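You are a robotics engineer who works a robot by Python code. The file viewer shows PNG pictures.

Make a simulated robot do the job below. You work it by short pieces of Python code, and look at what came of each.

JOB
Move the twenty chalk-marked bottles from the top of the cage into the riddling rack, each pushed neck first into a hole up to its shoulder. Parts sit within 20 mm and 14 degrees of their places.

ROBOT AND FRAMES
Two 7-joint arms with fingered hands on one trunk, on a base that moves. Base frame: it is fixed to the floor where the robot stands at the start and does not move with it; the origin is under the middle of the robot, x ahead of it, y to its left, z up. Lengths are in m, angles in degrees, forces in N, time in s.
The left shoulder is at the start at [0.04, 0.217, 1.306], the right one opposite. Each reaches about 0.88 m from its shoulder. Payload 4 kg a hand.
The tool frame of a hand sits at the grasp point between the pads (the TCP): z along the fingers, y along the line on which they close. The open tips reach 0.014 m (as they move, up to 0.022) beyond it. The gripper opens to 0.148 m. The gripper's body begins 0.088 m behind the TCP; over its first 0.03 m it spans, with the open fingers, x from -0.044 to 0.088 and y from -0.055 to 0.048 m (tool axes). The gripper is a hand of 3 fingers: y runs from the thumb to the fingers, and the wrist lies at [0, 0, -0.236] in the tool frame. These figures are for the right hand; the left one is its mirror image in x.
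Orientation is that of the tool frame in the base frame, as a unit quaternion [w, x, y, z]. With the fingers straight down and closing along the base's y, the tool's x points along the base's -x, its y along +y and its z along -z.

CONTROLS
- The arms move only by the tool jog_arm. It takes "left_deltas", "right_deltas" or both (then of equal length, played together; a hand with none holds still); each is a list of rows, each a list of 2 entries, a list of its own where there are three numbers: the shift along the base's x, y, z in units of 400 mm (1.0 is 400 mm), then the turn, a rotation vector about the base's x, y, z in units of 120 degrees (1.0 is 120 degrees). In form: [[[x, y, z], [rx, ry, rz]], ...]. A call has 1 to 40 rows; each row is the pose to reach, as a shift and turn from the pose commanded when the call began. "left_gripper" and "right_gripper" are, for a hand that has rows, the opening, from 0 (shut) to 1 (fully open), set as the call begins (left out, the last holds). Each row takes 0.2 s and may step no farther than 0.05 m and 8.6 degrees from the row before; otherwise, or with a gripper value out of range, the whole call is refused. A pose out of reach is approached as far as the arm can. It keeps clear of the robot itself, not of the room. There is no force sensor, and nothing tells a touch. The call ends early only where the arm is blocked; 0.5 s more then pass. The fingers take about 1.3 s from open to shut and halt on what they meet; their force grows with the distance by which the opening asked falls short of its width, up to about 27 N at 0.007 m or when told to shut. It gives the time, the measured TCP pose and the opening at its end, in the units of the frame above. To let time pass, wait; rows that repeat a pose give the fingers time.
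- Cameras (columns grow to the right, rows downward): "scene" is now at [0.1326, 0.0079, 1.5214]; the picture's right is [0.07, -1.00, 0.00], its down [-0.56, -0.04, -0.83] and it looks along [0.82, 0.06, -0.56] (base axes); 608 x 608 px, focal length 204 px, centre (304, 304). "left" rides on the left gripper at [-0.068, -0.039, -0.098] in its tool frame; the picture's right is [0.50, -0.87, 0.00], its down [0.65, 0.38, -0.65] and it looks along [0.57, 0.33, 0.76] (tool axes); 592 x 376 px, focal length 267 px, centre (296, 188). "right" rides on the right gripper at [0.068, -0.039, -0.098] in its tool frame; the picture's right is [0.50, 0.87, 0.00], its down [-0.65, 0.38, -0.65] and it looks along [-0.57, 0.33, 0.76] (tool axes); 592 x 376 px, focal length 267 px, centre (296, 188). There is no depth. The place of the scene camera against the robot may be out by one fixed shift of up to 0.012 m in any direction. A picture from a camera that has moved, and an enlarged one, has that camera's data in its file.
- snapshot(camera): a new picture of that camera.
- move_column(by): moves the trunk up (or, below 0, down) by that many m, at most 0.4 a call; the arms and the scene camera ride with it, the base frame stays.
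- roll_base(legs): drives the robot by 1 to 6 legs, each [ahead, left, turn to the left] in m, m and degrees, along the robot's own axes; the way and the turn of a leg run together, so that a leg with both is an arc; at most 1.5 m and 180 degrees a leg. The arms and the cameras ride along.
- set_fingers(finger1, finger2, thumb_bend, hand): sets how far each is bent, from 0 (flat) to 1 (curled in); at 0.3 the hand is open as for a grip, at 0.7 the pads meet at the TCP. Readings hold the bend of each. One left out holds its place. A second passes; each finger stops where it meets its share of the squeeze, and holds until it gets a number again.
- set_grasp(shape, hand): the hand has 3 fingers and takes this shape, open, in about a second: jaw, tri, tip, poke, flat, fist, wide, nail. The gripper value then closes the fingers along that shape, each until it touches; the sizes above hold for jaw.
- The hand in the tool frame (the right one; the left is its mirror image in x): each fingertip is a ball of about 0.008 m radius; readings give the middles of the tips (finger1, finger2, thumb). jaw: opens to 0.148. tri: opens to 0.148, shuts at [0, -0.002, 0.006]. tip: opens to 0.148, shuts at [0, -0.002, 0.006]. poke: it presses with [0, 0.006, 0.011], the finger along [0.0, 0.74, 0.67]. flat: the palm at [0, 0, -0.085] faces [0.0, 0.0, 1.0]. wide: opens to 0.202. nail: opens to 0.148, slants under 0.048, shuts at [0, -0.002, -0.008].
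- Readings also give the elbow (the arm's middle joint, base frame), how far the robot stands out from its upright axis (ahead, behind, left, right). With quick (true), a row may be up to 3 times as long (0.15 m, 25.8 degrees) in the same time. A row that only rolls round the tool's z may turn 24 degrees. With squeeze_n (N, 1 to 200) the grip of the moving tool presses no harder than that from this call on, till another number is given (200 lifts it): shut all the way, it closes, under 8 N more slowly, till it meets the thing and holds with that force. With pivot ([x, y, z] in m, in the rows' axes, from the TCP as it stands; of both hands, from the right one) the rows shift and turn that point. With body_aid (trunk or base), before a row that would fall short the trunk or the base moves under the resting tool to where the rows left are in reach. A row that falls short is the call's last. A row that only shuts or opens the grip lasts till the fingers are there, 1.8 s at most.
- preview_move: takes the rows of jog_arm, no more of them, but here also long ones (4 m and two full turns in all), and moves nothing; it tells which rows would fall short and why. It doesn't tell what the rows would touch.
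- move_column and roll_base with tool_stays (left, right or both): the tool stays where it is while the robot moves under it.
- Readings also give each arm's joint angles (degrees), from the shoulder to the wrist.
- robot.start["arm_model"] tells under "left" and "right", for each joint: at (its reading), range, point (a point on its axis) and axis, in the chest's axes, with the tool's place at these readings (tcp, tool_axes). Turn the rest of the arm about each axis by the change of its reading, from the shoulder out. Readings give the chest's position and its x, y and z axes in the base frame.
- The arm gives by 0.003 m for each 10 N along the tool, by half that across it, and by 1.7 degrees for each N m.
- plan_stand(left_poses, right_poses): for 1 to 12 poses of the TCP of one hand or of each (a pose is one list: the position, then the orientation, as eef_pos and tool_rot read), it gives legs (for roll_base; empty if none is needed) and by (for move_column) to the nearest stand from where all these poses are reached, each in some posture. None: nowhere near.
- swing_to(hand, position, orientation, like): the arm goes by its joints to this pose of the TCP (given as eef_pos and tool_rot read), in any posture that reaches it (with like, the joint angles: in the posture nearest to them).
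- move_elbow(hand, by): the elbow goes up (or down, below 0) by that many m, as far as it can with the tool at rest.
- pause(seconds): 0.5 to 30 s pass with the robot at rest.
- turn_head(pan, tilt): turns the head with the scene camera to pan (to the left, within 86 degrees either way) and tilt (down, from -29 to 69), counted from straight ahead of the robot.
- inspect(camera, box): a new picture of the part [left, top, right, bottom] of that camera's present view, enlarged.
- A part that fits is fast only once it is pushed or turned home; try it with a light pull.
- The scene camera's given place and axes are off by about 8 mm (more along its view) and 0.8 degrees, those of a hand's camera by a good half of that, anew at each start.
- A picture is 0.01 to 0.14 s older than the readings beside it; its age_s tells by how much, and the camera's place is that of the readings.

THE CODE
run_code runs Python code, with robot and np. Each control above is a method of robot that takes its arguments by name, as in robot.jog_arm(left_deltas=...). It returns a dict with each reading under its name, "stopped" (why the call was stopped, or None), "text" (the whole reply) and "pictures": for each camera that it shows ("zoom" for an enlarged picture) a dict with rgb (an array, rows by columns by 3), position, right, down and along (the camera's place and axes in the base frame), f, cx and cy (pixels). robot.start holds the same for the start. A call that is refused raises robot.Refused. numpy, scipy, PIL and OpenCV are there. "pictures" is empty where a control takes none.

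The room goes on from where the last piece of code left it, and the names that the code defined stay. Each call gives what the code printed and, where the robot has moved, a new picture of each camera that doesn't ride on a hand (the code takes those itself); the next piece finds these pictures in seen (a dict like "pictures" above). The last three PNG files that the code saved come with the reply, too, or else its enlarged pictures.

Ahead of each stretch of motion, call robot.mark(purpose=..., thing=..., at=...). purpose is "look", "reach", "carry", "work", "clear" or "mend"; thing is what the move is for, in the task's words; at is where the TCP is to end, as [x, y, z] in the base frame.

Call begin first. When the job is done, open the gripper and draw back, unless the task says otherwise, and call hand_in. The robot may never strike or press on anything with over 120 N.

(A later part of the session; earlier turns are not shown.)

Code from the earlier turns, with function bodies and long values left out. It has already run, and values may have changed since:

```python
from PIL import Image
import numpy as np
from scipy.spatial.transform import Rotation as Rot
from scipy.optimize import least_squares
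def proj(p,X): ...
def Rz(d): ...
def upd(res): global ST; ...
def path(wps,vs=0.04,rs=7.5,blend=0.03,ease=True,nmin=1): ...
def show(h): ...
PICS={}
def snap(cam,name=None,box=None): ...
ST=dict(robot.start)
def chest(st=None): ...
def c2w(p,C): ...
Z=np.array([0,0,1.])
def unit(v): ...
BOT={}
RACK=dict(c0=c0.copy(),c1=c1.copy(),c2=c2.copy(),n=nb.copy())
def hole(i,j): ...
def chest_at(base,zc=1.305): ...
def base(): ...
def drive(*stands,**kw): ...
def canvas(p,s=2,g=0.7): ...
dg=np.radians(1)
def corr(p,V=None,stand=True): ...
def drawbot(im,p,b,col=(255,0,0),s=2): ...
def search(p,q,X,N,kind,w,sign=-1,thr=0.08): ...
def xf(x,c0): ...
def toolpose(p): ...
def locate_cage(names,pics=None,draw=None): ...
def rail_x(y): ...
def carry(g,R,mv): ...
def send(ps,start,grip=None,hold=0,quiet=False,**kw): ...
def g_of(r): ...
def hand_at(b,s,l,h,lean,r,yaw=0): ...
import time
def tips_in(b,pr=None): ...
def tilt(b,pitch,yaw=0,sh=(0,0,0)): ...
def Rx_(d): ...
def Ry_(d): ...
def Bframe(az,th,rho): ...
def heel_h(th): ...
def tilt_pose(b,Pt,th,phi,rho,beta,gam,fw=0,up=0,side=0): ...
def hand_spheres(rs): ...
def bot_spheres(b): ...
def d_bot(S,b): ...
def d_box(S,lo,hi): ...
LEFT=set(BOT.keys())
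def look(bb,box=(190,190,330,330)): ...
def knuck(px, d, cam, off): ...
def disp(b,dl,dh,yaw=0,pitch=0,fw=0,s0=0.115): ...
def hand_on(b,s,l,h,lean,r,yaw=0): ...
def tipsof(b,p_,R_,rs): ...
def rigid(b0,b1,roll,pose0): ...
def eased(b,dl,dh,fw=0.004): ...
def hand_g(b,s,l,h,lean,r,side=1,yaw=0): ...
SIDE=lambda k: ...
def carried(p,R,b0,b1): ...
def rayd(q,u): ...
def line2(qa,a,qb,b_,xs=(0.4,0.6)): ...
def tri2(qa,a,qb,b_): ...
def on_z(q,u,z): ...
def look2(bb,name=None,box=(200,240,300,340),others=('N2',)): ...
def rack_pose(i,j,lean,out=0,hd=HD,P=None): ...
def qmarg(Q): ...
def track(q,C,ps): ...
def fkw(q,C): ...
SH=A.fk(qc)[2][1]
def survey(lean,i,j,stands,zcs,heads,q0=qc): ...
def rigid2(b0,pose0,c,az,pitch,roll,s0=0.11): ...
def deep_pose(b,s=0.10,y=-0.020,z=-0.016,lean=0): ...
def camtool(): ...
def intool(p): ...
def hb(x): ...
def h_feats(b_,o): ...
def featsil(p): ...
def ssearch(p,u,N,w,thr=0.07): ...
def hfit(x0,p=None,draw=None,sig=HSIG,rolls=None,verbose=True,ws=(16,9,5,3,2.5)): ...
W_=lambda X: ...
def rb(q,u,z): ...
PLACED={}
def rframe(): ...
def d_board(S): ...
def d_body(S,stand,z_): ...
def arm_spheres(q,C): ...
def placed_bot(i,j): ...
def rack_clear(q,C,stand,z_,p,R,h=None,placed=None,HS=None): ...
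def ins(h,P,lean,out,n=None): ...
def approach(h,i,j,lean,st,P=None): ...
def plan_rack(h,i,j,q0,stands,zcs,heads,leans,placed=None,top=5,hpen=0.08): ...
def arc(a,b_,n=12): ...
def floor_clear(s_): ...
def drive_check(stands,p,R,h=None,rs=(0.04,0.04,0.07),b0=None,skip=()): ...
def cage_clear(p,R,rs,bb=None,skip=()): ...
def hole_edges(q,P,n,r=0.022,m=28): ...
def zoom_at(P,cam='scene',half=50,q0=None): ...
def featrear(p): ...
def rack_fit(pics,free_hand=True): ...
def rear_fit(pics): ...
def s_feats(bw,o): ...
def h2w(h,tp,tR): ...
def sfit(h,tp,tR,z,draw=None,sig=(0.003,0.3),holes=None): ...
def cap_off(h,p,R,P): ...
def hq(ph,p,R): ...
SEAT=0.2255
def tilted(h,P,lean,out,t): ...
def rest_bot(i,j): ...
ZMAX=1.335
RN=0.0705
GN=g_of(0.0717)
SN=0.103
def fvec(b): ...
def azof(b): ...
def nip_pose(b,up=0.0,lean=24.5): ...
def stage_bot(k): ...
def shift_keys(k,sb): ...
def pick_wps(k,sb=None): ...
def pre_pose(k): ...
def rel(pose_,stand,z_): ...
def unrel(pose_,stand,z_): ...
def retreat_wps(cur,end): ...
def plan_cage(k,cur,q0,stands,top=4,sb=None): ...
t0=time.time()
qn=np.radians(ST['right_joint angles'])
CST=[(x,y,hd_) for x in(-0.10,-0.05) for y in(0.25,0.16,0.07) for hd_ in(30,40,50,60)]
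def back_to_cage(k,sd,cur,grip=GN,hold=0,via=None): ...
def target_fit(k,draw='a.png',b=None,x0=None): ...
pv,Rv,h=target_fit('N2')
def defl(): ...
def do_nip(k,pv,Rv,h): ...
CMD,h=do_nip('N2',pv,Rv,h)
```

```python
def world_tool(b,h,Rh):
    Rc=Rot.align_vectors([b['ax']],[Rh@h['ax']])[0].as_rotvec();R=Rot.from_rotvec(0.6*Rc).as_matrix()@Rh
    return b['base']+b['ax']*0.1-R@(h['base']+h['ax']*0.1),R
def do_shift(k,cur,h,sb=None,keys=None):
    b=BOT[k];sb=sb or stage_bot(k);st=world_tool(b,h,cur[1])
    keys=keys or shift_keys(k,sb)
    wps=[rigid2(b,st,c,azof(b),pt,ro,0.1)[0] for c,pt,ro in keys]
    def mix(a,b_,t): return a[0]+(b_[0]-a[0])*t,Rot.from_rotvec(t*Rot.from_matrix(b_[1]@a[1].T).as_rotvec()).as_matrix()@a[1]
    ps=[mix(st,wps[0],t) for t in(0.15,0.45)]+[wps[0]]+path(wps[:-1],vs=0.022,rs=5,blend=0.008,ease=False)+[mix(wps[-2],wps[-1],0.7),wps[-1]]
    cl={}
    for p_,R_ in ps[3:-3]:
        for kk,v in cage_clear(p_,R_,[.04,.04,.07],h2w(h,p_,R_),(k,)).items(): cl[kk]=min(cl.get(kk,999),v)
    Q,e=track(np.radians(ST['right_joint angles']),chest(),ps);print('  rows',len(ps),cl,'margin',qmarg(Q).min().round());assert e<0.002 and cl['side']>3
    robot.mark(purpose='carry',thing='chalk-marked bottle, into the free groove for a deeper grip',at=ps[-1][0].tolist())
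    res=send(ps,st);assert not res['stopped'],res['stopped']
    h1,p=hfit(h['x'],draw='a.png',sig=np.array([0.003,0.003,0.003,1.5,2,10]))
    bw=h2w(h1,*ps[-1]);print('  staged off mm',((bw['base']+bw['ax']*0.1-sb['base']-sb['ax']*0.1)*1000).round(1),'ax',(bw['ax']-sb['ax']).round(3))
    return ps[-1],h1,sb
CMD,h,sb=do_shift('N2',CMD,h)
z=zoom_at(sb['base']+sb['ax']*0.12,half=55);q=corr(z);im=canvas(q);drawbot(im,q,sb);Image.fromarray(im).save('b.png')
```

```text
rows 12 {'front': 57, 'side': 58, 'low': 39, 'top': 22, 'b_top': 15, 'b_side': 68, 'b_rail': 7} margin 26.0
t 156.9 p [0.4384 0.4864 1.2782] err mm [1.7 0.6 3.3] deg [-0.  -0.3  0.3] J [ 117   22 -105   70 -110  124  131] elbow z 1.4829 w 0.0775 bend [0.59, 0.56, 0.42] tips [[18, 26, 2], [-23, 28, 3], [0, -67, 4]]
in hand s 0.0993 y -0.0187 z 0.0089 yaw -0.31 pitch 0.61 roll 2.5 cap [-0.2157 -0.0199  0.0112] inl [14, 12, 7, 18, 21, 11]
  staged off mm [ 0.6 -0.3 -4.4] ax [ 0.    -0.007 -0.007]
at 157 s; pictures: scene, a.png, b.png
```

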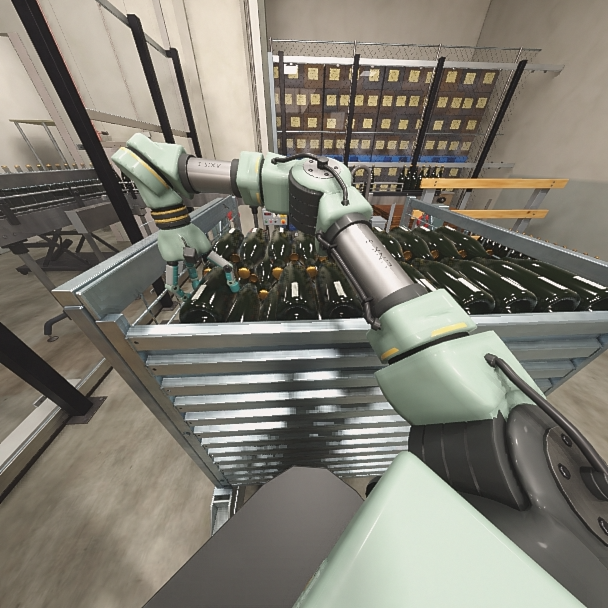

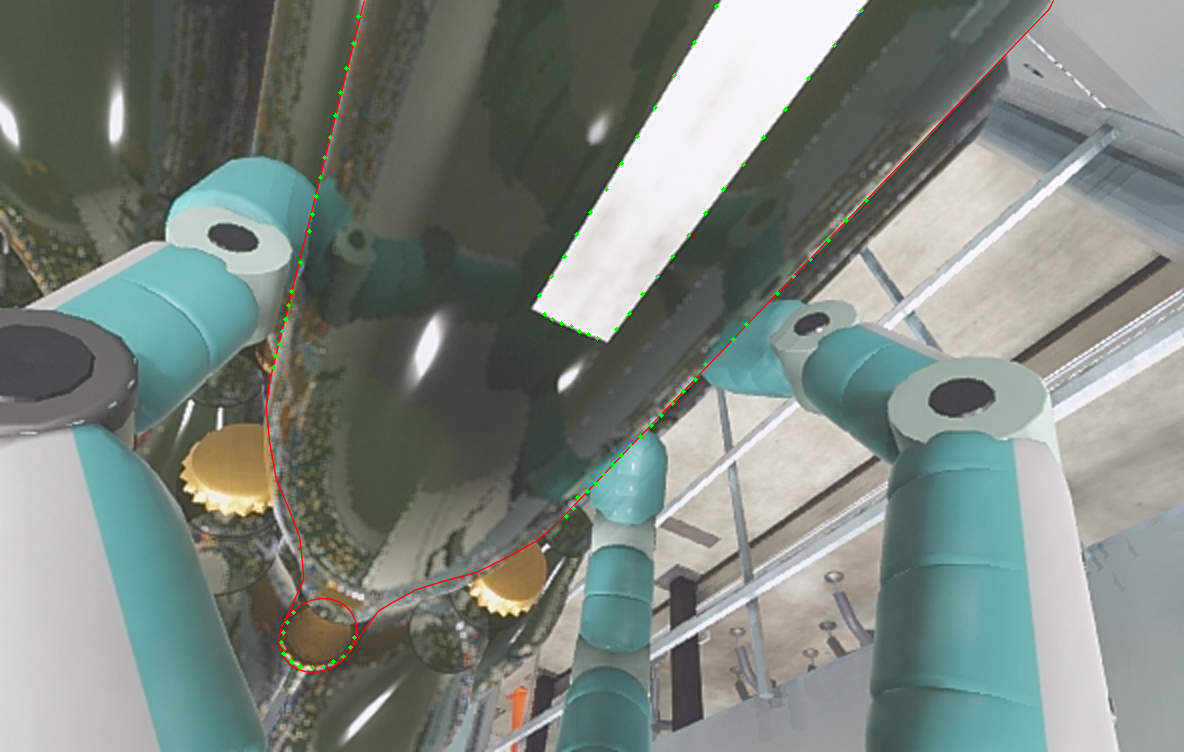

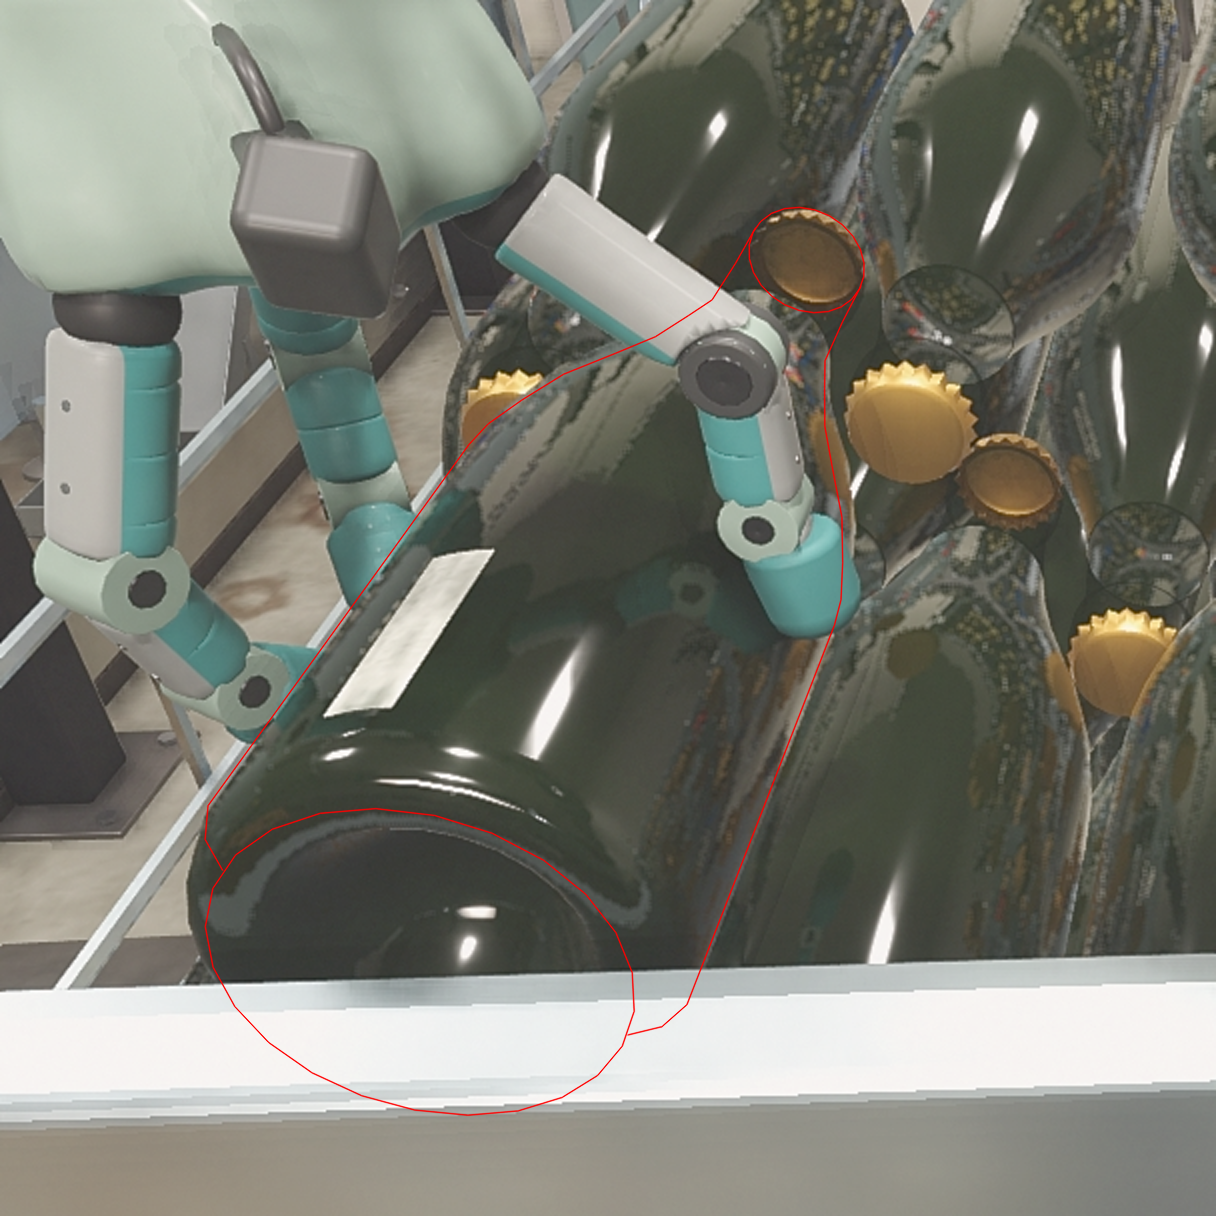

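```python
def mix(a,b_,t): return a[0]+(b_[0]-a[0])*t,Rot.from_rotvec(t*Rot.from_matrix(b_[1]@a[1].T).as_rotvec()).as_matrix()@a[1]
def do_deep(k,cur,h,sb,lift=0.068,hold=2):
    d=deep_pose(sb,s=0.100,y=-0.0195,z=-0.013)
    robot.mark(purpose='reach',thing='chalk-marked bottle, deeper grip',at=d[0].tolist())
    ps=path([cur,d],vs=0.009,rs=5.5,ease=False)
    res=send(ps,cur,grip=g_of(0.075),hold=hold);assert not res['stopped'],res['stopped']
    h0,p=hfit([0.10,-0.0195,-0.013,0,0,h['x'][5]],sig=np.array([0.003,0.003,0.003,1,1,20]),rolls=h['x'][5]+np.arange(-35,35,1.),draw='a.png')
    assert abs(h0['x'][1]+0.0195)<0.005 and h0['x'][2]<-0.008 and sum(h0['inl'])>45,'deep pose off'
    res=send([d],d,grip=0.3,quiet=True);print('  close1',ST['clock'],ST['right_bend'],defl())
    c_=(d[0]+Z*0.002,d[1]);res=send([c_]*3,d,grip=0.25,quiet=True);print('  close2',ST['clock'],ST['right_bend'],defl())
    assert sum(defl())>14,'weak squeeze'
    return c_,h0
def do_lift(k,cur,h,sb,lift=0.066):
    robot.mark(purpose='carry',thing='chalk-marked bottle to the riddling rack',at=(cur[0]+Z*lift).tolist())
    ps=[(cur[0]+Z*lift*t+sb['ax']*0.002*min(1,t*4),cur[1]) for t in(0.08,0.27,0.55,0.83,1.0)]
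    res=send(ps,cur);assert not res['stopped'],res['stopped'];LEFT.discard(k)
    h1,p=hfit(h['x']+np.array([0,0.001,-0.004,0,0,0]),draw='a.png',rolls=h['x'][5]+np.arange(-12,12,1.))
    assert h1['x'][2]<-0.010 and sum(h1['inl'])>45,'slipped'
    return ps[-1],h1
CMD,h=do_deep('N2',CMD,h,sb)
CMD,h=do_lift('N2',CMD,h,sb)
qn=np.radians(ST['right_joint angles'])
STD=[(-0.42,0.44),(-0.42,0.50),(-0.48,0.44),(-0.36,0.39),(-0.48,0.39),(-0.6,0.39)]
for r in plan_rack(h,3,3,qn,STD,(ZMAX,1.2,1.12),range(90,151,10),(0,),top=5): print(r)
```

```text
t 159.2 p [0.4369 0.4856 1.2581] err mm [ 0.1 -0.5 -1.1] deg [-0.  0.  0.] J [ 113   27 -100   77 -110  117  138] elbow z 1.4614 w 0.1347 bend [0.34, 0.34, 0.33] tips [[65, 38, 6], [-66, 38, 7], [0, -76, 6]]
in hand s 0.0978 y -0.0208 z -0.0132 yaw -0.18 pitch -0.02 roll 8.7 cap [-0.2172 -0.0214 -0.0133] inl [14, 13, 6, 19, 24, 7]
  close1 160.6 [0.52, 0.52, 0.37] [np.float64(2.5), np.float64(2.6)]
  close2 161.4 [0.57, 0.57, 0.42] [np.float64(12.3), np.float64(12.9)]
t 163.7 p [0.4388 0.4873 1.3275] err mm [-0.   1.2  0.3] deg [-0.1  0.2  0. ] J [ 120   23 -103   68 -108  125  129] elbow z 1.5012 w 0.0764 bend [0.58, 0.57, 0.43] tips [[21, 27, 4], [-21, 27, 4], [-1, -67, 4]]
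in hand s 0.0981 y -0.0177 z -0.0151 yaw -0.03 pitch 0.54 roll 11.0 cap [-0.2169 -0.0178 -0.013 ] inl [14, 13, 7, 17, 19, 11]
(19.9, 29, 4, (-0.48, 0.44, 100), 1.2, 0, {'board': 59, 'hbody': 129, 'bbody': 82, 'barm': 110, 'bboard': 14, 'placed': 17}, [66, 26, -108, 51, -101, 95, 91])
(19.9, 29, 4, (-0.48, 0.44, 90), 1.12, 0, {'board': 59, 'hbody': 144, 'bbody': 89, 'barm': 109, 'bboard': 14, 'placed': 17}, [76, 16, -111, 51, -102, 106, 88])
(19.1, 33, 7, (-0.42, 0.44, 110), 1.2, 0, {'board': 59, 'hbody': 109, 'bbody': 57, 'barm': 110, 'bboard': 14, 'placed': 17}, [65, 35, -105, 62, -100, 90, 104])
(19.1, 39, 7, (-0.42, 0.44, 100), 1.12, 0, {'board': 59, 'hbody': 124, 'bbody': 62, 'barm': 109, 'bboard': 14, 'placed': 17}, [74, 25, -107, 64, -102, 101, 102])
(19.1, 35, 7, (-0.48, 0.44, 110), 1.2, 0, {'board': 59, 'hbody': 127, 'bbody': 91, 'barm': 110, 'bboard': 14, 'placed': 17}, [65, 41, -107, 65, -99, 88, 100])
at 164 s; pictures: scene, a.png
```

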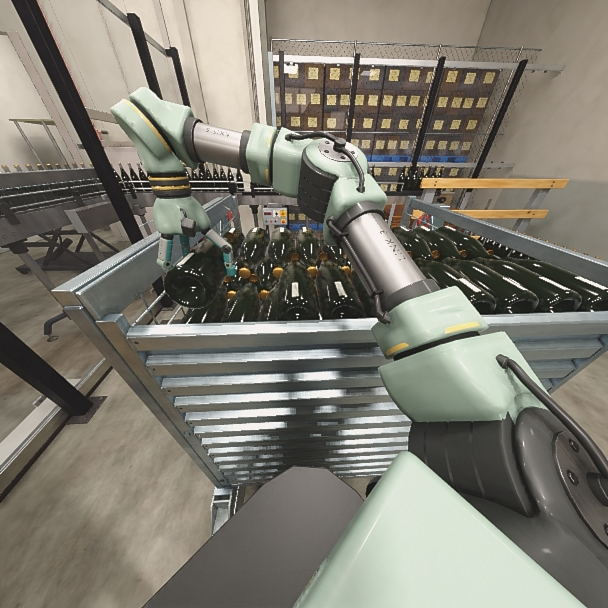

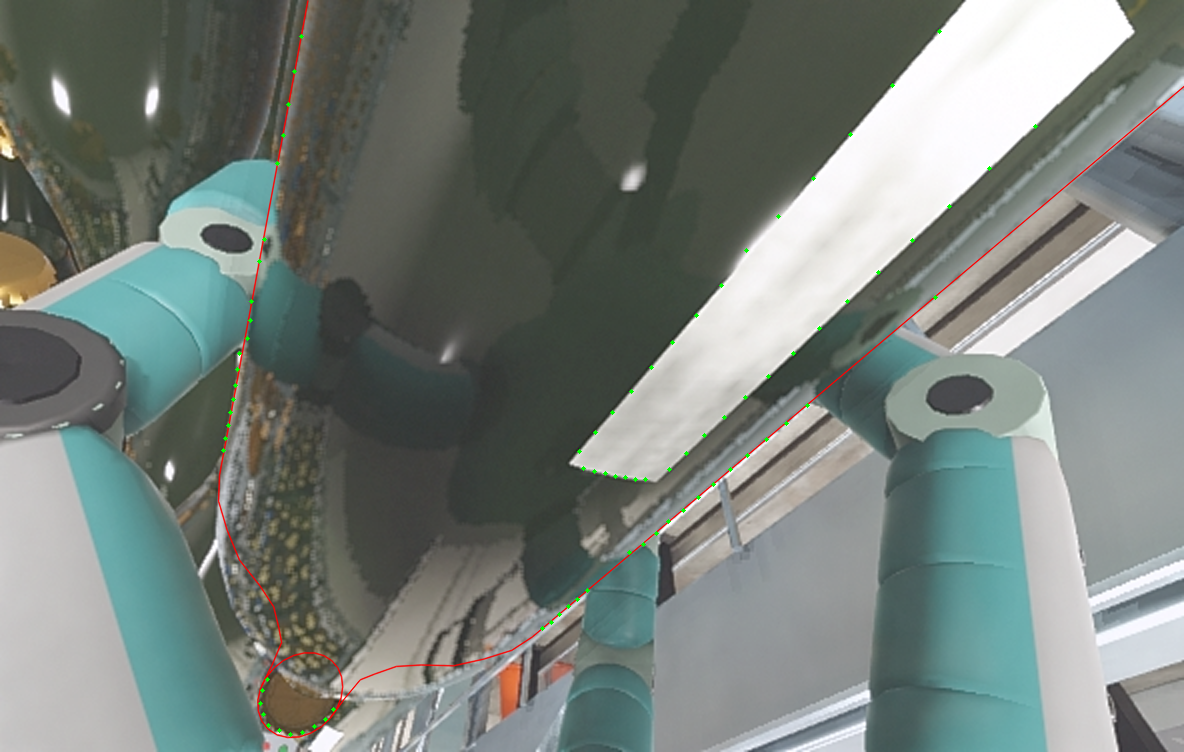

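```python
OUT0=0.112
def approach(h,i,j,lean,st,P=None):
    ex,eu,n=rframe();P=hole(i,j) if P is None else P
    pre=ins(h,P,lean,OUT0);w=(pre[0]+eu*0.07+n*0.03,pre[1])
    return [st,w,pre]
def best_route(sd,p,R,h,rs=(0.04,0.04,0.07),b0=None,skip=()):
    b0=base() if b0 is None else np.array(b0,float);c=[]
    cage_end=b0 if b0[1]<0.3 and b0[0]>-0.25 else np.array(sd,float);rack_end=np.array(sd,float) if cage_end is b0 else b0
    for x in(-0.28,-0.34,-0.40,-0.46,-0.52):
        for fy in(0,0.3,0.6):
            for fh in(0,0.15,0.3,0.5):
                v=np.array([x,cage_end[1]+(rack_end[1]-cage_end[1])*fy,cage_end[2]+(rack_end[2]-cage_end[2])*fh])
                T=sum(np.hypot(np.linalg.norm((a-b_)[:2])/0.25,abs(a[2]-b_[2])/35) for a,b_ in((b0,v),(v,np.array(sd))));c.append((T,tuple(v)))
    c.sort();c=[(0,None)]+c
    for T,v in c:
        route=[sd] if v is None else[v,sd]
        if min(floor_clear(t) for a,b_ in zip([b0]+route[:-1],route) for t in arc(a,b_))<0.012: continue
        dc=drive_check(route,p,R,h,rs,b0,skip)
        if min(v_ for k_,v_ in dc.items() if k_ not in('floor','b_top','top'))>=18 and min(dc.get('b_top',99),dc.get('top',99))>=12: return route,dc
    raise RuntimeError('no route')
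def rack_refit(near,verbose=True,w0=5):
    empty=[(i,j) for i in range(4) for j in range(5) if (i,j) not in PLACED];q0=corr(snap('scene'))
    empty.sort(key=lambda t:np.linalg.norm(hole(*t)-near));pics=[];seen_=set()
    for t in empty:
        if t in seen_ or len(pics)>=4: continue
        u=proj(q0,hole(*t))[0]
        if not(10<u[0]<598 and 10<u[1]<598): continue
        grp=[s for s in empty if s not in seen_ and np.abs(proj(q0,hole(*s))[0]-u).max()<62][:4]
        z=zoom_at(np.mean([hole(*s) for s in grp],0),q0=q0);pics.append(z);q=corr(z)
        seen_|={s for s in empty if np.abs(proj(q,hole(*s))[0]-304).max()<260}|{t}
    qs=[corr(p) for p in pics];o=np.r_[base()[:2],1.2];sg=np.array([.005,.005,.002,0.1*dg,0.1*dg,0.35*dg]);x=np.zeros(6)
    for w in(w0,2.5,1.5):
        D=[];T_=xf(x,o)
        for p,q in zip(pics,qs):
            for t in empty:
                X,N=hole_edges(q,hole(*t),RACK['n'],0.023)
                if len(X)==0: continue
                e,ok=search(p,q,T_(X),N,'hole',w*3,1,0.12)
                if ok.sum()>=14: D.append((q,X[ok],N[ok],e[ok],t))
        if not D: print('  NO HOLES SEEN');return 0
        c=max(0.5,w/3)
        def F(y):
            T_=xf(y*sg,o);r=np.concatenate([((proj(q,T_(X))-e)*N).sum(1) for q,X,N,e,t in D])/2;return np.r_[np.sign(r)*c*np.sqrt(np.log1p((r/c)**2)),y]
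        s=least_squares(F,x/sg);x=s.x*sg
    T_=xf(x,o);Rr=Rot.from_rotvec(x[3:]).as_matrix();d=T_(near)-near
    RACK.update(c0=T_(RACK['c0']),c1=Rr@RACK['c1'],c2=Rr@RACK['c2'],n=Rr@RACK['n'])
    for t in PLACED: PLACED[t]=rest_bot(*t)
    if verbose: print('  rack refit: holes',len({d_[4] for d_ in D}),'rms %.2f'%np.sqrt(np.mean(s.fun[:-6]**2)),'moved mm',(d*1000).round(1),'rot',np.degrees(x[3:]).round(2))
    return len(D)
RACK0={k:v.copy() for k,v in RACK.items()}
def to_rack(i,j,sd,z_,lean,cur,h):
    robot.mark(purpose='carry',thing='chalk-marked bottle to the riddling rack',at=ins(h,hole(i,j),lean,0)[0].tolist())
    route,dc=best_route(sd,*cur,h);print('  route',np.round(route,2).tolist(),dc)
    res=drive(*route);assert not res['stopped'],res['stopped']
    if z_<ZMAX-0.02: res=upd(robot.move_column(by=round(z_-ST['chest position'][2],3)));assert not res['stopped'],res['stopped']
    RACK.update({k:v.copy() for k,v in RACK0.items()})
    h1,ph=hfit(h['x']);assert abs(h1['x'][2]-h['x'][2])<0.003,'slipping'
    assert rack_refit(hole(i,j),w0=7)>0
    return h1,ph
def to_hole(i,j,lean,h,ph,wps=None):
    st=toolpose(ph);ps=path(wps or approach(h,i,j,lean,st),vs=0.046,rs=7.5,blend=0.04)
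    ps=ps[:-1]+[mix(ps[-2],ps[-1],0.65),ps[-1]]
    sd=tuple(base());z_=ST['chest position'][2];C=chest();Q,e=track(np.radians(ST['right_joint angles']),C,ps+[ins(h,hole(i,j),lean,o) for o in(0.06,0)]);cl={}
    for q_,(p_,R_) in zip(Q,ps):
        for k,v in rack_clear(q_,C,sd,z_,p_,R_,h).items(): cl[k]=min(cl.get(k,999),int(v*1000))
    print('  rows',len(ps),'e %.4f'%e,'margin',qmarg(Q).min().round(),cl)
    assert e<0.002 and cl['bboard']>12 and cl['placed']>6 and cl['bbody']>25 and cl['barm']>25 and cl['board']>20
    res=send(ps,st);assert not res['stopped'],res['stopped']
    return measure_hole(i,j,h,OUT0)
def measure_hole(i,j,h,out):
    h1,ph=hfit(h['x'],draw='a.png');rack_refit(hole(i,j),w0=3);P=hole(i,j)
    z=zoom_at(P+RACK['n']*(0.07+out),half=56);(pv,Rv),inl=sfit(h1,*toolpose(ph),z,'b.png')
    print('  cap off',cap_off(h1,pv,Rv,P));return (pv,Rv),h1,inl
h,ph=to_rack(3,3,(-0.48,0.44,100),1.2,0,CMD,h)
V,h,inl=to_hole(3,3,0,h,ph)
```

```text
route [[-0.46, 0.25, 40.0], [-0.48, 0.44, 100.0]] {'floor': 35, 'front': 36, 'side': 53, 'low': 71, 'top': 93, 'b_top': 39, 'b_side': 23, 'b_rail': 21}
drive [[-0.276, 0.232, 0.0], [0.181, 0.088, 60.0]] -> [ -0.4789   0.4346 101.    ] err [ 0.0011 -0.0054  1.    ] dt 5.2
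in hand s 0.0968 y -0.0172 z -0.0149 yaw -0.83 pitch 0.09 roll 10.5 cap [-0.2182 -0.0204 -0.0146] inl [14, 14, 7, 13, 16, 3]
  rack refit: holes 17 rms 0.13 moved mm [ 0.7  0.2 -0.3] rot [ 0.01  0.01 -0.  ]
  rows 14 e 0.0001 margin 26.0 {'board': 171, 'hbody': 127, 'bbody': 82, 'barm': 108, 'bboard': 21, 'placed': 24}
t 175.4 p [-0.3101  0.8342  0.7443] err mm [-0.5  2.2  0.1] deg [-0.3  0.2 -0.4] J [  69   42 -106   90 -107   92  116] elbow z 1.0932 w 0.0748 bend [0.59, 0.57, 0.43] tips [[16, 28, 3], [-21, 27, 4], [-1, -67, 4]]
in hand s 0.0953 y -0.0171 z -0.0148 yaw -2.15 pitch 1.99 roll 10.7 cap [-0.2195 -0.0254 -0.0072] inl [14, 14, 7, 16, 19, 5]
  rack refit: holes 15 rms 0.13 moved mm [-0.1  0.5  2. ] rot [ 0.04 -0.    0.02]
scene fit shift mm [ 1.7 -4.  -1.9] along view 0.5 rot [0.02 0.07 0.09] inl [10, 10, 4, 4, 10, 9, 20]
  cap off [  5.8 -12.1  22.4   1.3  -2.3]
at 175 s; pictures: scene, a.png, b.png
```

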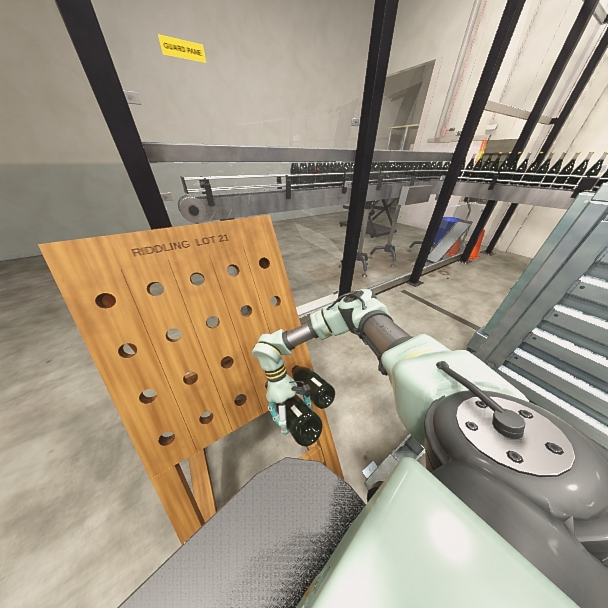

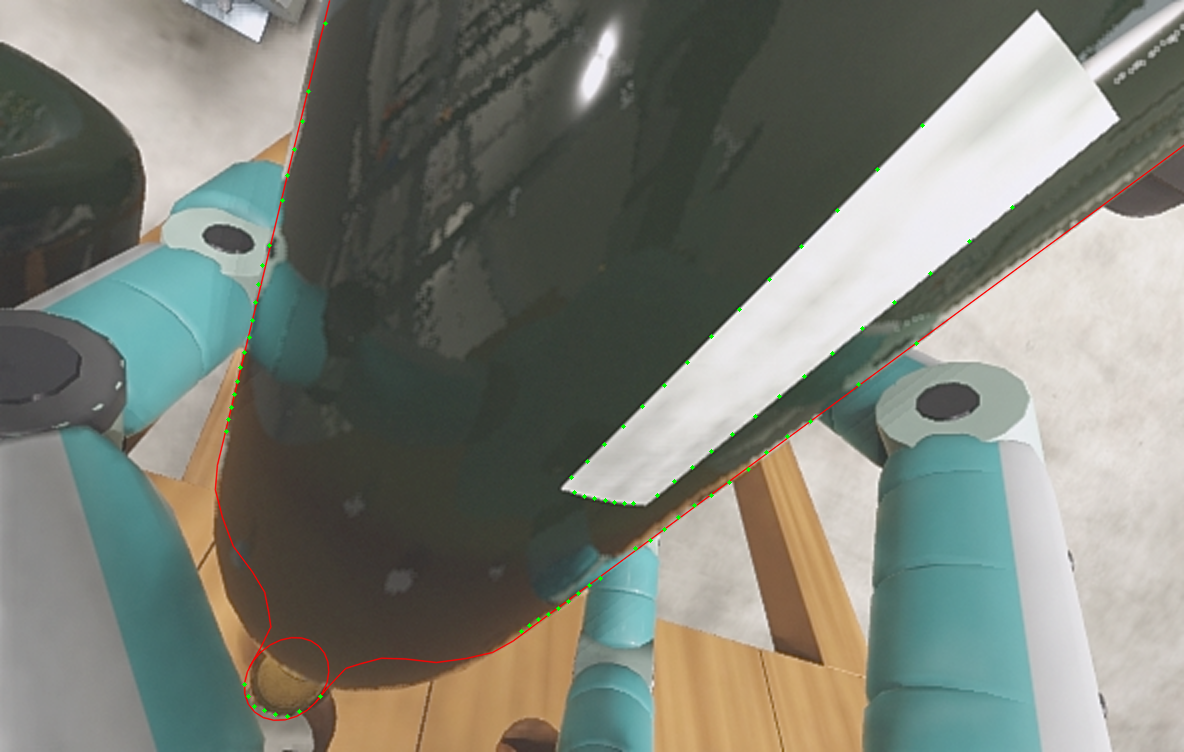

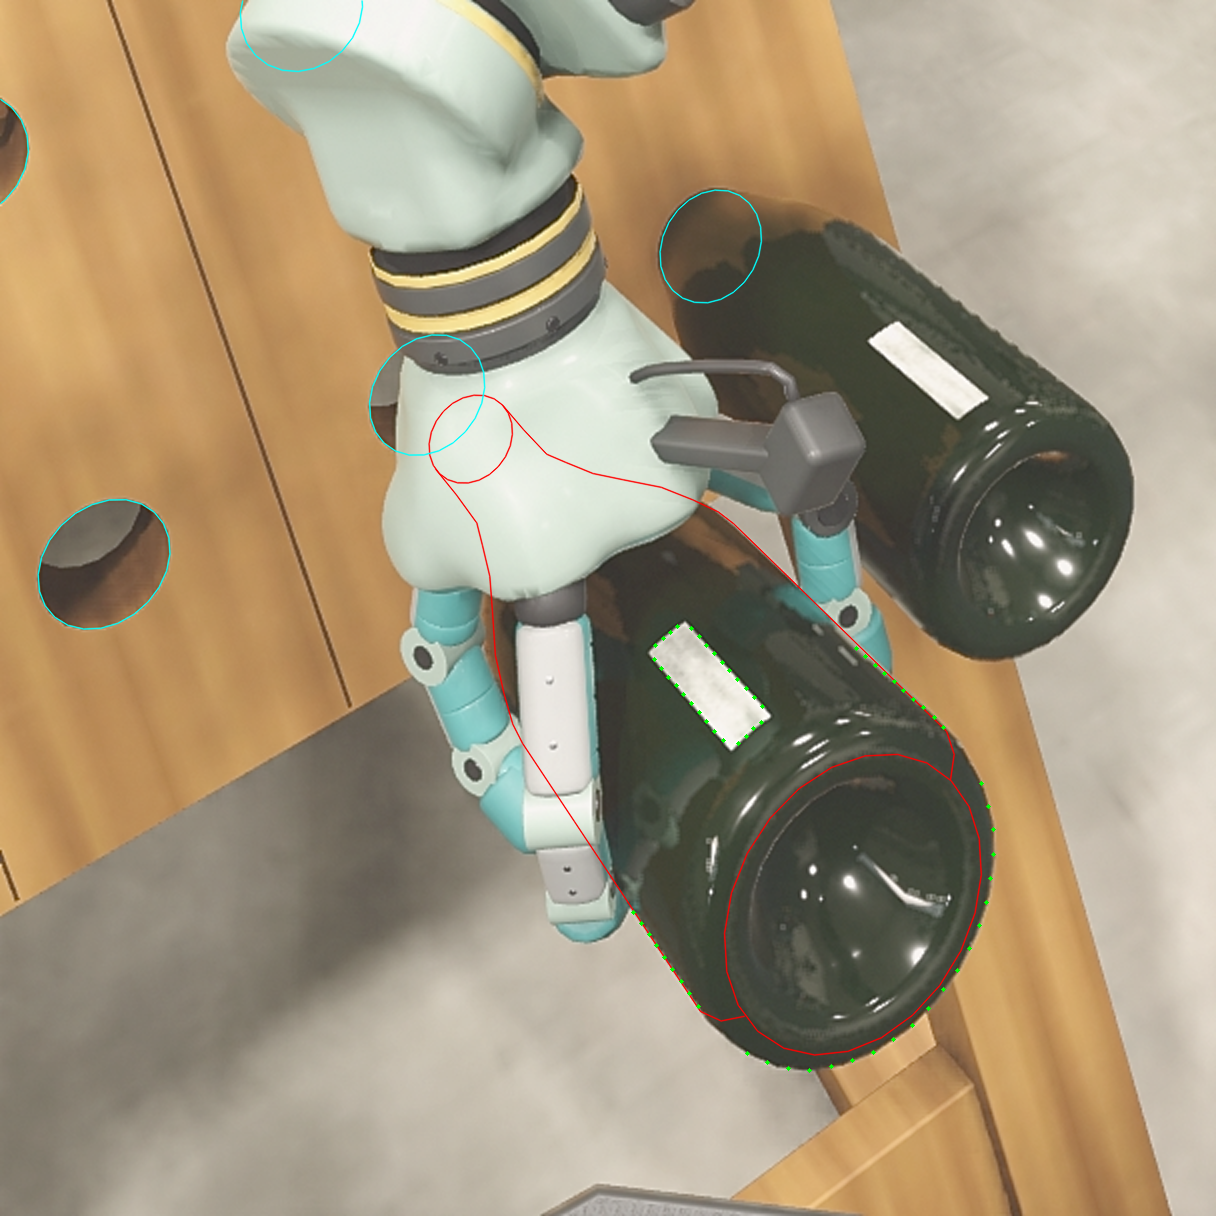

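```python
import time, inspect
def check_seat(i,j,h):
    h1,ph=hfit(h['x'],draw='a.png');P=hole(i,j)
    z=zoom_at(P+RACK['n']*0.09,half=56);(pv,Rv),inl=sfit(h1,*toolpose(ph),z,'b.png')
    co=cap_off(h1,pv,Rv,P);print('  seated: cap off',co);return h1,co
def do_insert(i,j,lean,V,h,over=0.004,t=4.5):
    P=hole(i,j);co=cap_off(h,*V,P);o0=co[2]/1000+0.315-SEAT
    outs=[o for o in(0.104,) if o<o0-0.002]+[0.096,0.082,0.062,0.04,0.02,0.006,-over]
    ps=[ins(h,P,lean,o) for o in outs]
    if np.hypot(co[0],co[1])>6: ps=[mix(V,ps[0],0.7)]+ps
    ps+=[tilted(h,P,lean,-over,t*f) for f in(0.15,0.55,0.9)]+[tilted(h,P,lean,-0.003,t)]
    robot.mark(purpose='work',thing='push the bottle neck first into the rack hole, up to its shoulder',at=ps[-1][0].tolist())
    res=send(ps,V);assert not res['stopped'],res['stopped']
    h1,co=check_seat(i,j,h)
    return ps[-1],h1,co
CMD,h,co=do_insert(3,3,0,V,h)
```

```text
t 178.2 p [-0.3134  0.9255  0.6828] err mm [-1.2 -1.6  2.8] deg [ 0.1 -1.2 -0.9] J [  66   31 -105   61 -106   88  101] elbow z 1.0591 w 0.0742 bend [0.59, 0.58, 0.43] tips [[17, 28, 3], [-19, 27, 4], [-1, -67, 4]]
in hand s 0.0965 y -0.0173 z -0.0150 yaw -1.53 pitch 0.89 roll 10.7 cap [-0.2184 -0.0232 -0.0116] inl [14, 14, 7, 14, 16, 3]
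scene fit shift mm [ 0.7 -3.2 -2.3] along view 0.7 rot [ 0.05 -0.02  0.09] inl [10, 10, 4, 4, 10, 9, 20]
  seated: cap off [  1.   10.2 -86.9   0.4   5.5]
at 178 s; pictures: scene, a.png, b.png
```

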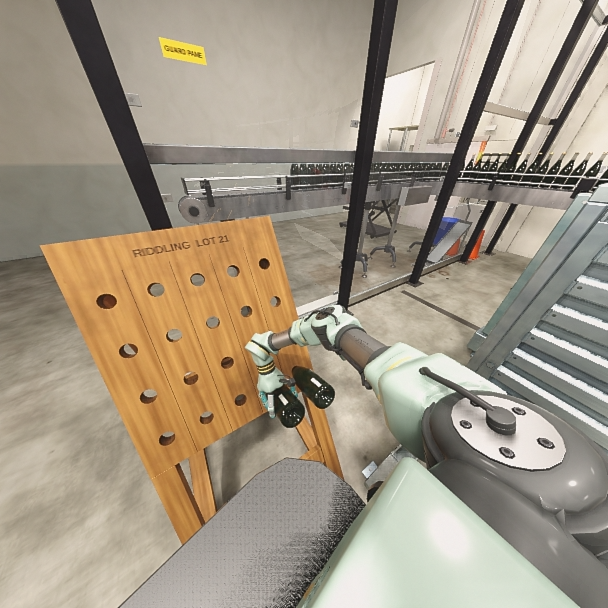

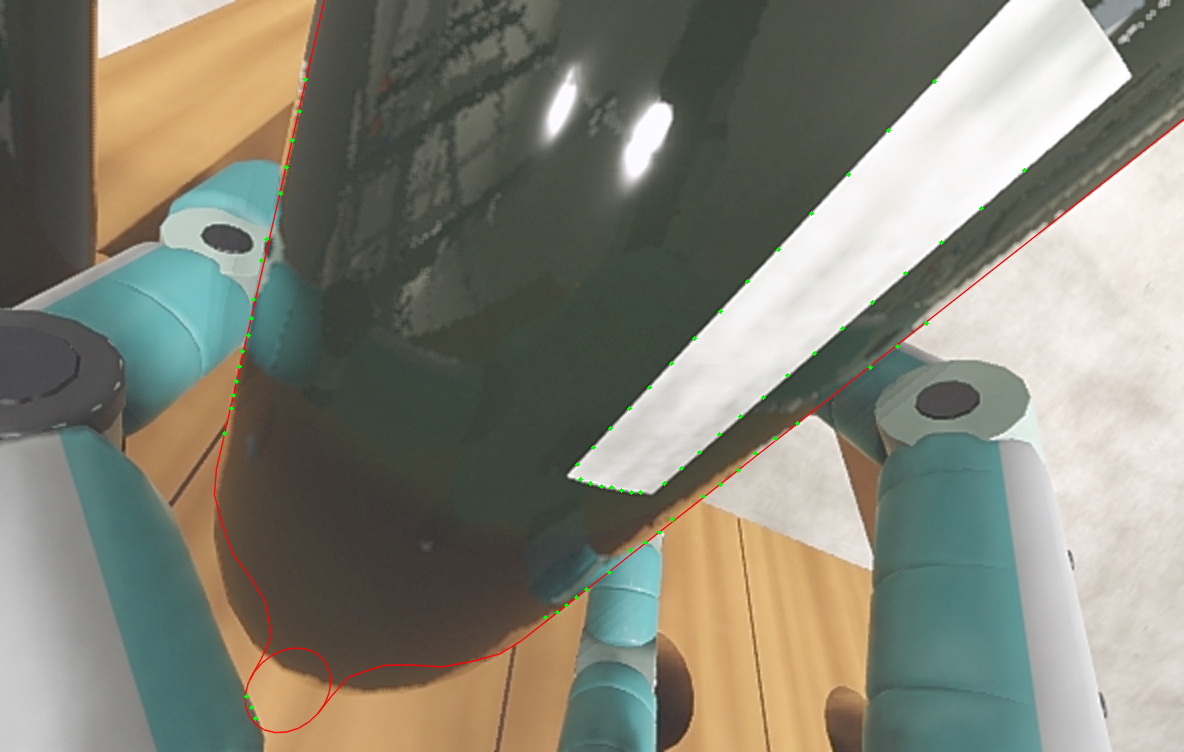

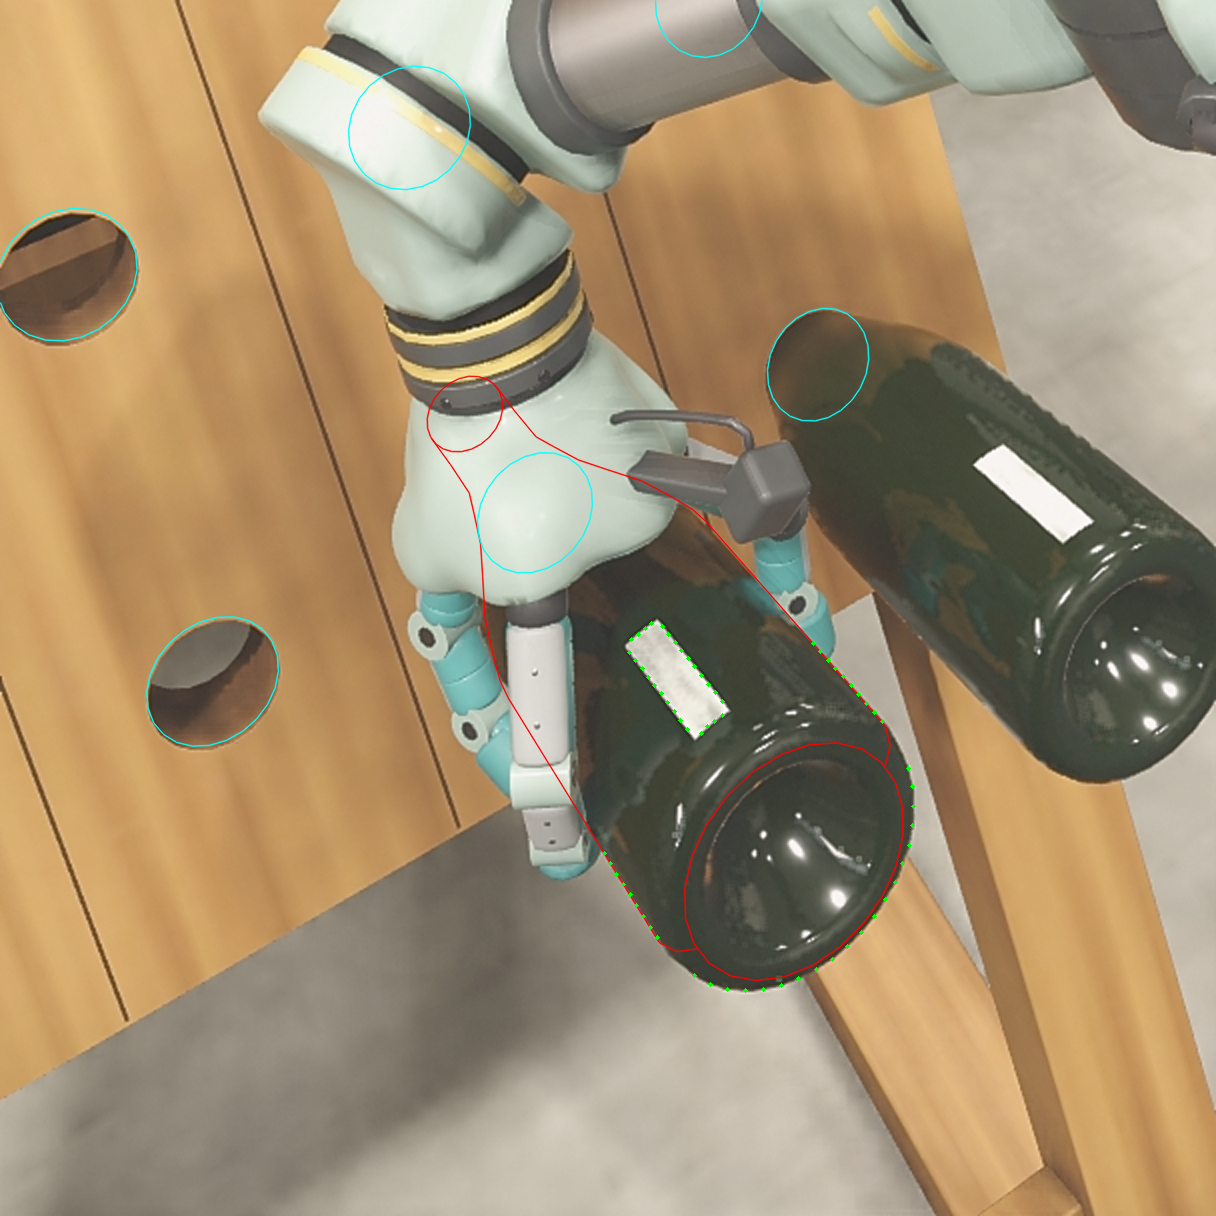

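```python
def cage_stands(k):
    y=BOT[k]['base'][1];ys=sorted({round(float(np.clip(y+d,-0.11,0.25)),2) for d in(-0.21,-0.15,-0.09,-0.02)})
    return [(x,yy,hd_) for x in(-0.10,-0.05) for yy in ys for hd_ in(30,40,50,60)]
def shift_keys(k,sb,un=10):
    b=BOT[k];c0=b['base']+b['ax']*0.1;c1=sb['base']+sb['ax']*0.1;d=c1-c0;f=un/19
    return [(c0+Z*0.016+b['ax']*0.0015,1.5,0),(c0+d*0.03+Z*0.044+b['ax']*0.0015,5,-3*f),(c0+d*0.3+Z*0.053,5.5,-7*f),(c0+d*0.72+Z*0.053,5.5,-12*f),(c0+d*0.98+Z*0.042,4,-16*f),(c1+Z*0.016,1,-18*f),(c1-Z*0.001,0,-19*f)]
PLACED[3,3]=rest_bot(3,3)
t0=time.time();q=np.radians(ST['right_joint angles'])
for r in plan_cage('N3',CMD,q,cage_stands('N3'),6): print(r)
print(time.time()-t0)
sb=stage_bot('N3');b=BOT['N3']
for un in(10,19):
    kk=shift_keys('N3',sb,un);cl={}
    for c,pt,ro in kk[1:]:
        (p_,R_),b1=rigid2(b,nip_pose(b),c,azof(b),pt,ro,0.1);print(un,cage_clear(p_,R_,[.04,.04,.07],b1,('N3',)))
    d=deep_pose(sb,s=0.103,y=-0.0195,z=-0.013)
    for t in(0,0.3,0.6,1): print('  open',cage_clear(*mix((p_,R_),d,t),[.07,.07,.075],None,('N3',)))
```

```text
(24.4, 23, 6, (-0.1, 0.25, 30), np.float64(1.45), 73, [119, 25, -98, 76, -110, 126, 126])
(24.4, 23, 6, (-0.05, 0.25, 30), np.float64(1.45), 73, [119, 26, -93, 87, -109, 126, 136])
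(24.0, 22, 6, (-0.05, 0.18, 30), np.float64(1.46), 68, [118, 14, -95, 72, -108, 124, 133])
(np.float64(23.1), 21, 6, (-0.1, 0.18, 30), np.float64(1.46), 68, [118, 12, -101, 60, -108, 125, 122])
(np.float64(22.4), 20, 6, (-0.1, 0.18, 40), np.float64(1.45), 73, [119, 28, -99, 73, -112, 127, 129])
(np.float64(22.1), 20, 6, (-0.05, 0.18, 40), np.float64(1.45), 73, [119, 28, -95, 84, -111, 127, 140])
3.452899217605591
10 {'front': 67, 'side': 182, 'low': 41, 'top': 24, 'b_top': 17, 'b_side': 253, 'b_rail': 14}
10 {'front': 68, 'side': 176, 'low': 53, 'top': 47, 'b_top': 15, 'b_side': 227, 'b_rail': 13}
10 {'front': 67, 'side': 154, 'low': 59, 'top': 66, 'b_top': 16, 'b_side': 187, 'b_rail': 12}
10 {'front': 63, 'side': 132, 'low': 45, 'top': 59, 'b_top': 18, 'b_side': 162, 'b_rail': 9}
10 {'front': 58, 'side': 125, 'low': 21, 'top': 55, 'b_top': 3, 'b_side': 160, 'b_rail': 7}
10 {'front': 52, 'side': 116, 'low': 5, 'top': 47, 'b_top': 0, 'b_side': 160, 'b_rail': 6}
  open {'front': 33, 'side': 116, 'low': 1, 'top': 32}
  open {'front': 33, 'side': 131, 'low': 2, 'top': 32}
  open {'front': 33, 'side': 136, 'low': 3, 'top': 32}
  open {'front': 33, 'side': 140, 'low': 3, 'top': 32}
19 {'front': 68, 'side': 188, 'low': 42, 'top': 23, 'b_top': 17, 'b_side': 253, 'b_rail': 14}
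19 {'front': 69, 'side': 190, 'low': 55, 'top': 44, 'b_top': 15, 'b_side': 227, 'b_rail': 13}
19 {'front': 69, 'side': 167, 'low': 62, 'top': 67, 'b_top': 16, 'b_side': 187, 'b_rail': 12}
19 {'front': 64, 'side': 146, 'low': 50, 'top': 61, 'b_top': 18, 'b_side': 162, 'b_rail': 9}
19 {'front': 59, 'side': 142, 'low': 27, 'top': 57, 'b_top': 3, 'b_side': 160, 'b_rail': 7}
19 {'front': 56, 'side': 141, 'low': 11, 'top': 50, 'b_top': 0, 'b_side': 160, 'b_rail': 6}
  open {'front': 33, 'side': 136, 'low': 10, 'top': 32}
  open {'front': 33, 'side': 137, 'low': 8, 'top': 32}
  open {'front': 33, 'side': 139, 'low': 6, 'top': 32}
  open {'front': 33, 'side': 140, 'low': 3, 'top': 32}
at 178 s; pictures: none, as the robot has not moved
```

```python
def small(fn,w=760):
    im=Image.open(fn);im.resize((w,int(im.size[1]*w/im.size[0])),Image.LANCZOS).save(fn)
def retreat_wps(cur,end):
    ex,eu,n=rframe();c=cur[0]+cur[1][:,1]*0.003
    return [(c,cur[1]),(c-cur[1][:,2]*0.045,cur[1]),(c-cur[1][:,2]*0.10+n*0.06,cur[1]),end]
def back_to_cage(k,sd,cur,grip=0.93,via=None,wps=None):
    sd0=tuple(base());z0=ST['chest position'][2];end=unrel(rel(pre_pose(k),sd,ZMAX),sd0,z0)
    w=wps or retreat_wps(cur,end);ps=path(w,vs=0.046,rs=8,blend=0.03)
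    ps=[mix(cur,w[0],t) for t in(0.05,0.2,0.6,1.0)]+[mix(w[0],ps[0],0.4)]+ps
    C=chest();Q,e=track(np.radians(ST['right_joint angles']),C,ps);cl={}
    for n_,(q_,(p_,R_)) in enumerate(zip(Q,ps)):
        for kk,v in rack_clear(q_,C,sd0,z0,p_,R_,None,HS=hand_spheres([0.076]*3),placed={t:b for t,b in PLACED.items() if n_>8 or t!=list(PLACED)[-1]}).items(): cl[kk]=min(cl.get(kk,999),int(v*1000))
    if via: route=[via,sd];dc=drive_check(route,end[0]+Z*(ZMAX-z0),end[1],None,[0.076]*3)
    else: route,dc=best_route(sd,end[0]+Z*(ZMAX-z0),end[1],None,[0.076]*3)
    print('rows',len(ps),'e %.4f'%e,'margin',qmarg(Q).min().round(),cl,np.round(route,2).tolist(),dc)
    assert e<0.002 and cl['board']>12 and cl['hbody']>20 and cl['placed']>2 and min(dc.values())>8
    robot.mark(purpose='clear',thing='chalk-marked bottle in the rack',at=end[0].tolist())
    res=send(ps,cur,grip=grip);assert not res['stopped'],res['stopped']
    PICS['after']=snap('scene');PICS['afterz']=zoom_at(hole(*list(PLACED)[-1])+RACK['n']*0.1,half=80)
    robot.mark(purpose='reach',thing='next chalk-marked bottle on the cage',at=nip_pose(BOT[k])[0].tolist())
    if z0<ZMAX-0.02: res=upd(robot.move_column(by=round(min(ST['trunk travel left (down, up)'][1],ZMAX-z0),3)))
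    res=drive(*route);assert not res['stopped'],res['stopped']
    show('right')
def show_after(fn='b.png',bots=None):
    q=corr(PICS['afterz']);im=canvas(q,1)
    for t in list(PLACED)[-3:]: drawbot(im,q,PLACED[t],s=1)
    Image.fromarray(im).save(fn)
back_to_cage('N3',(-0.10,0.25,32),CMD)
show_after();pv,Rv,h=target_fit('N3');small('a.png')
```

```text
rows 18 e 0.0002 margin 23.0 {'board': 48, 'hbody': 176, 'placed': 12} [[-0.28, 0.25, 52.7], [-0.1, 0.25, 32.0]] {'floor': 27, 'front': 50, 'side': 29, 'low': 50, 'top': 37}
t 184.0 p [-0.3341  0.968   1.2176] err mm [-0.7  2.9 -2.9] deg [ 0.4 -0.5  0.2] J [ 133   23 -122   76 -112  140  106] elbow z 1.4225 w 0.1392 bend [0.33, 0.33, 0.32] tips [[67, 39, 6], [-68, 38, 6], [0, -77, 6]]
drive [[-0.138, -0.243, -48.3], [0.134, -0.122, -20.7]] -> [-0.1042  0.2478 31.8   ] err [-0.0042 -0.0022 -0.2   ] dt 4.5
right t 190.8 p [0.4474 0.3042 1.3549] q [0.008, -0.012, 0.984, -0.176] w 0.1392 bend [0.33, 0.33, 0.32] J [133.0, 23.4, -121.7, 76.0, -111.1, 140.1, 106.5] elbow [0.337, 0.1239, 1.5573] base [-0.1042, 0.2478, 31.8] chest z 1.332
in hand s 0.1051 y 0.0045 z 0.0830 yaw 0.29 pitch 0.26 roll -16.0 cap [-0.2099  0.0056  0.0839] inl [11, 9, 5, 19, 26, 12]
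  hand seen - given mm [ 3.1 -2.6 -2.9] deg [-0.01  0.19 -0.12]
at 191 s; pictures: scene, b.png, a.png
```

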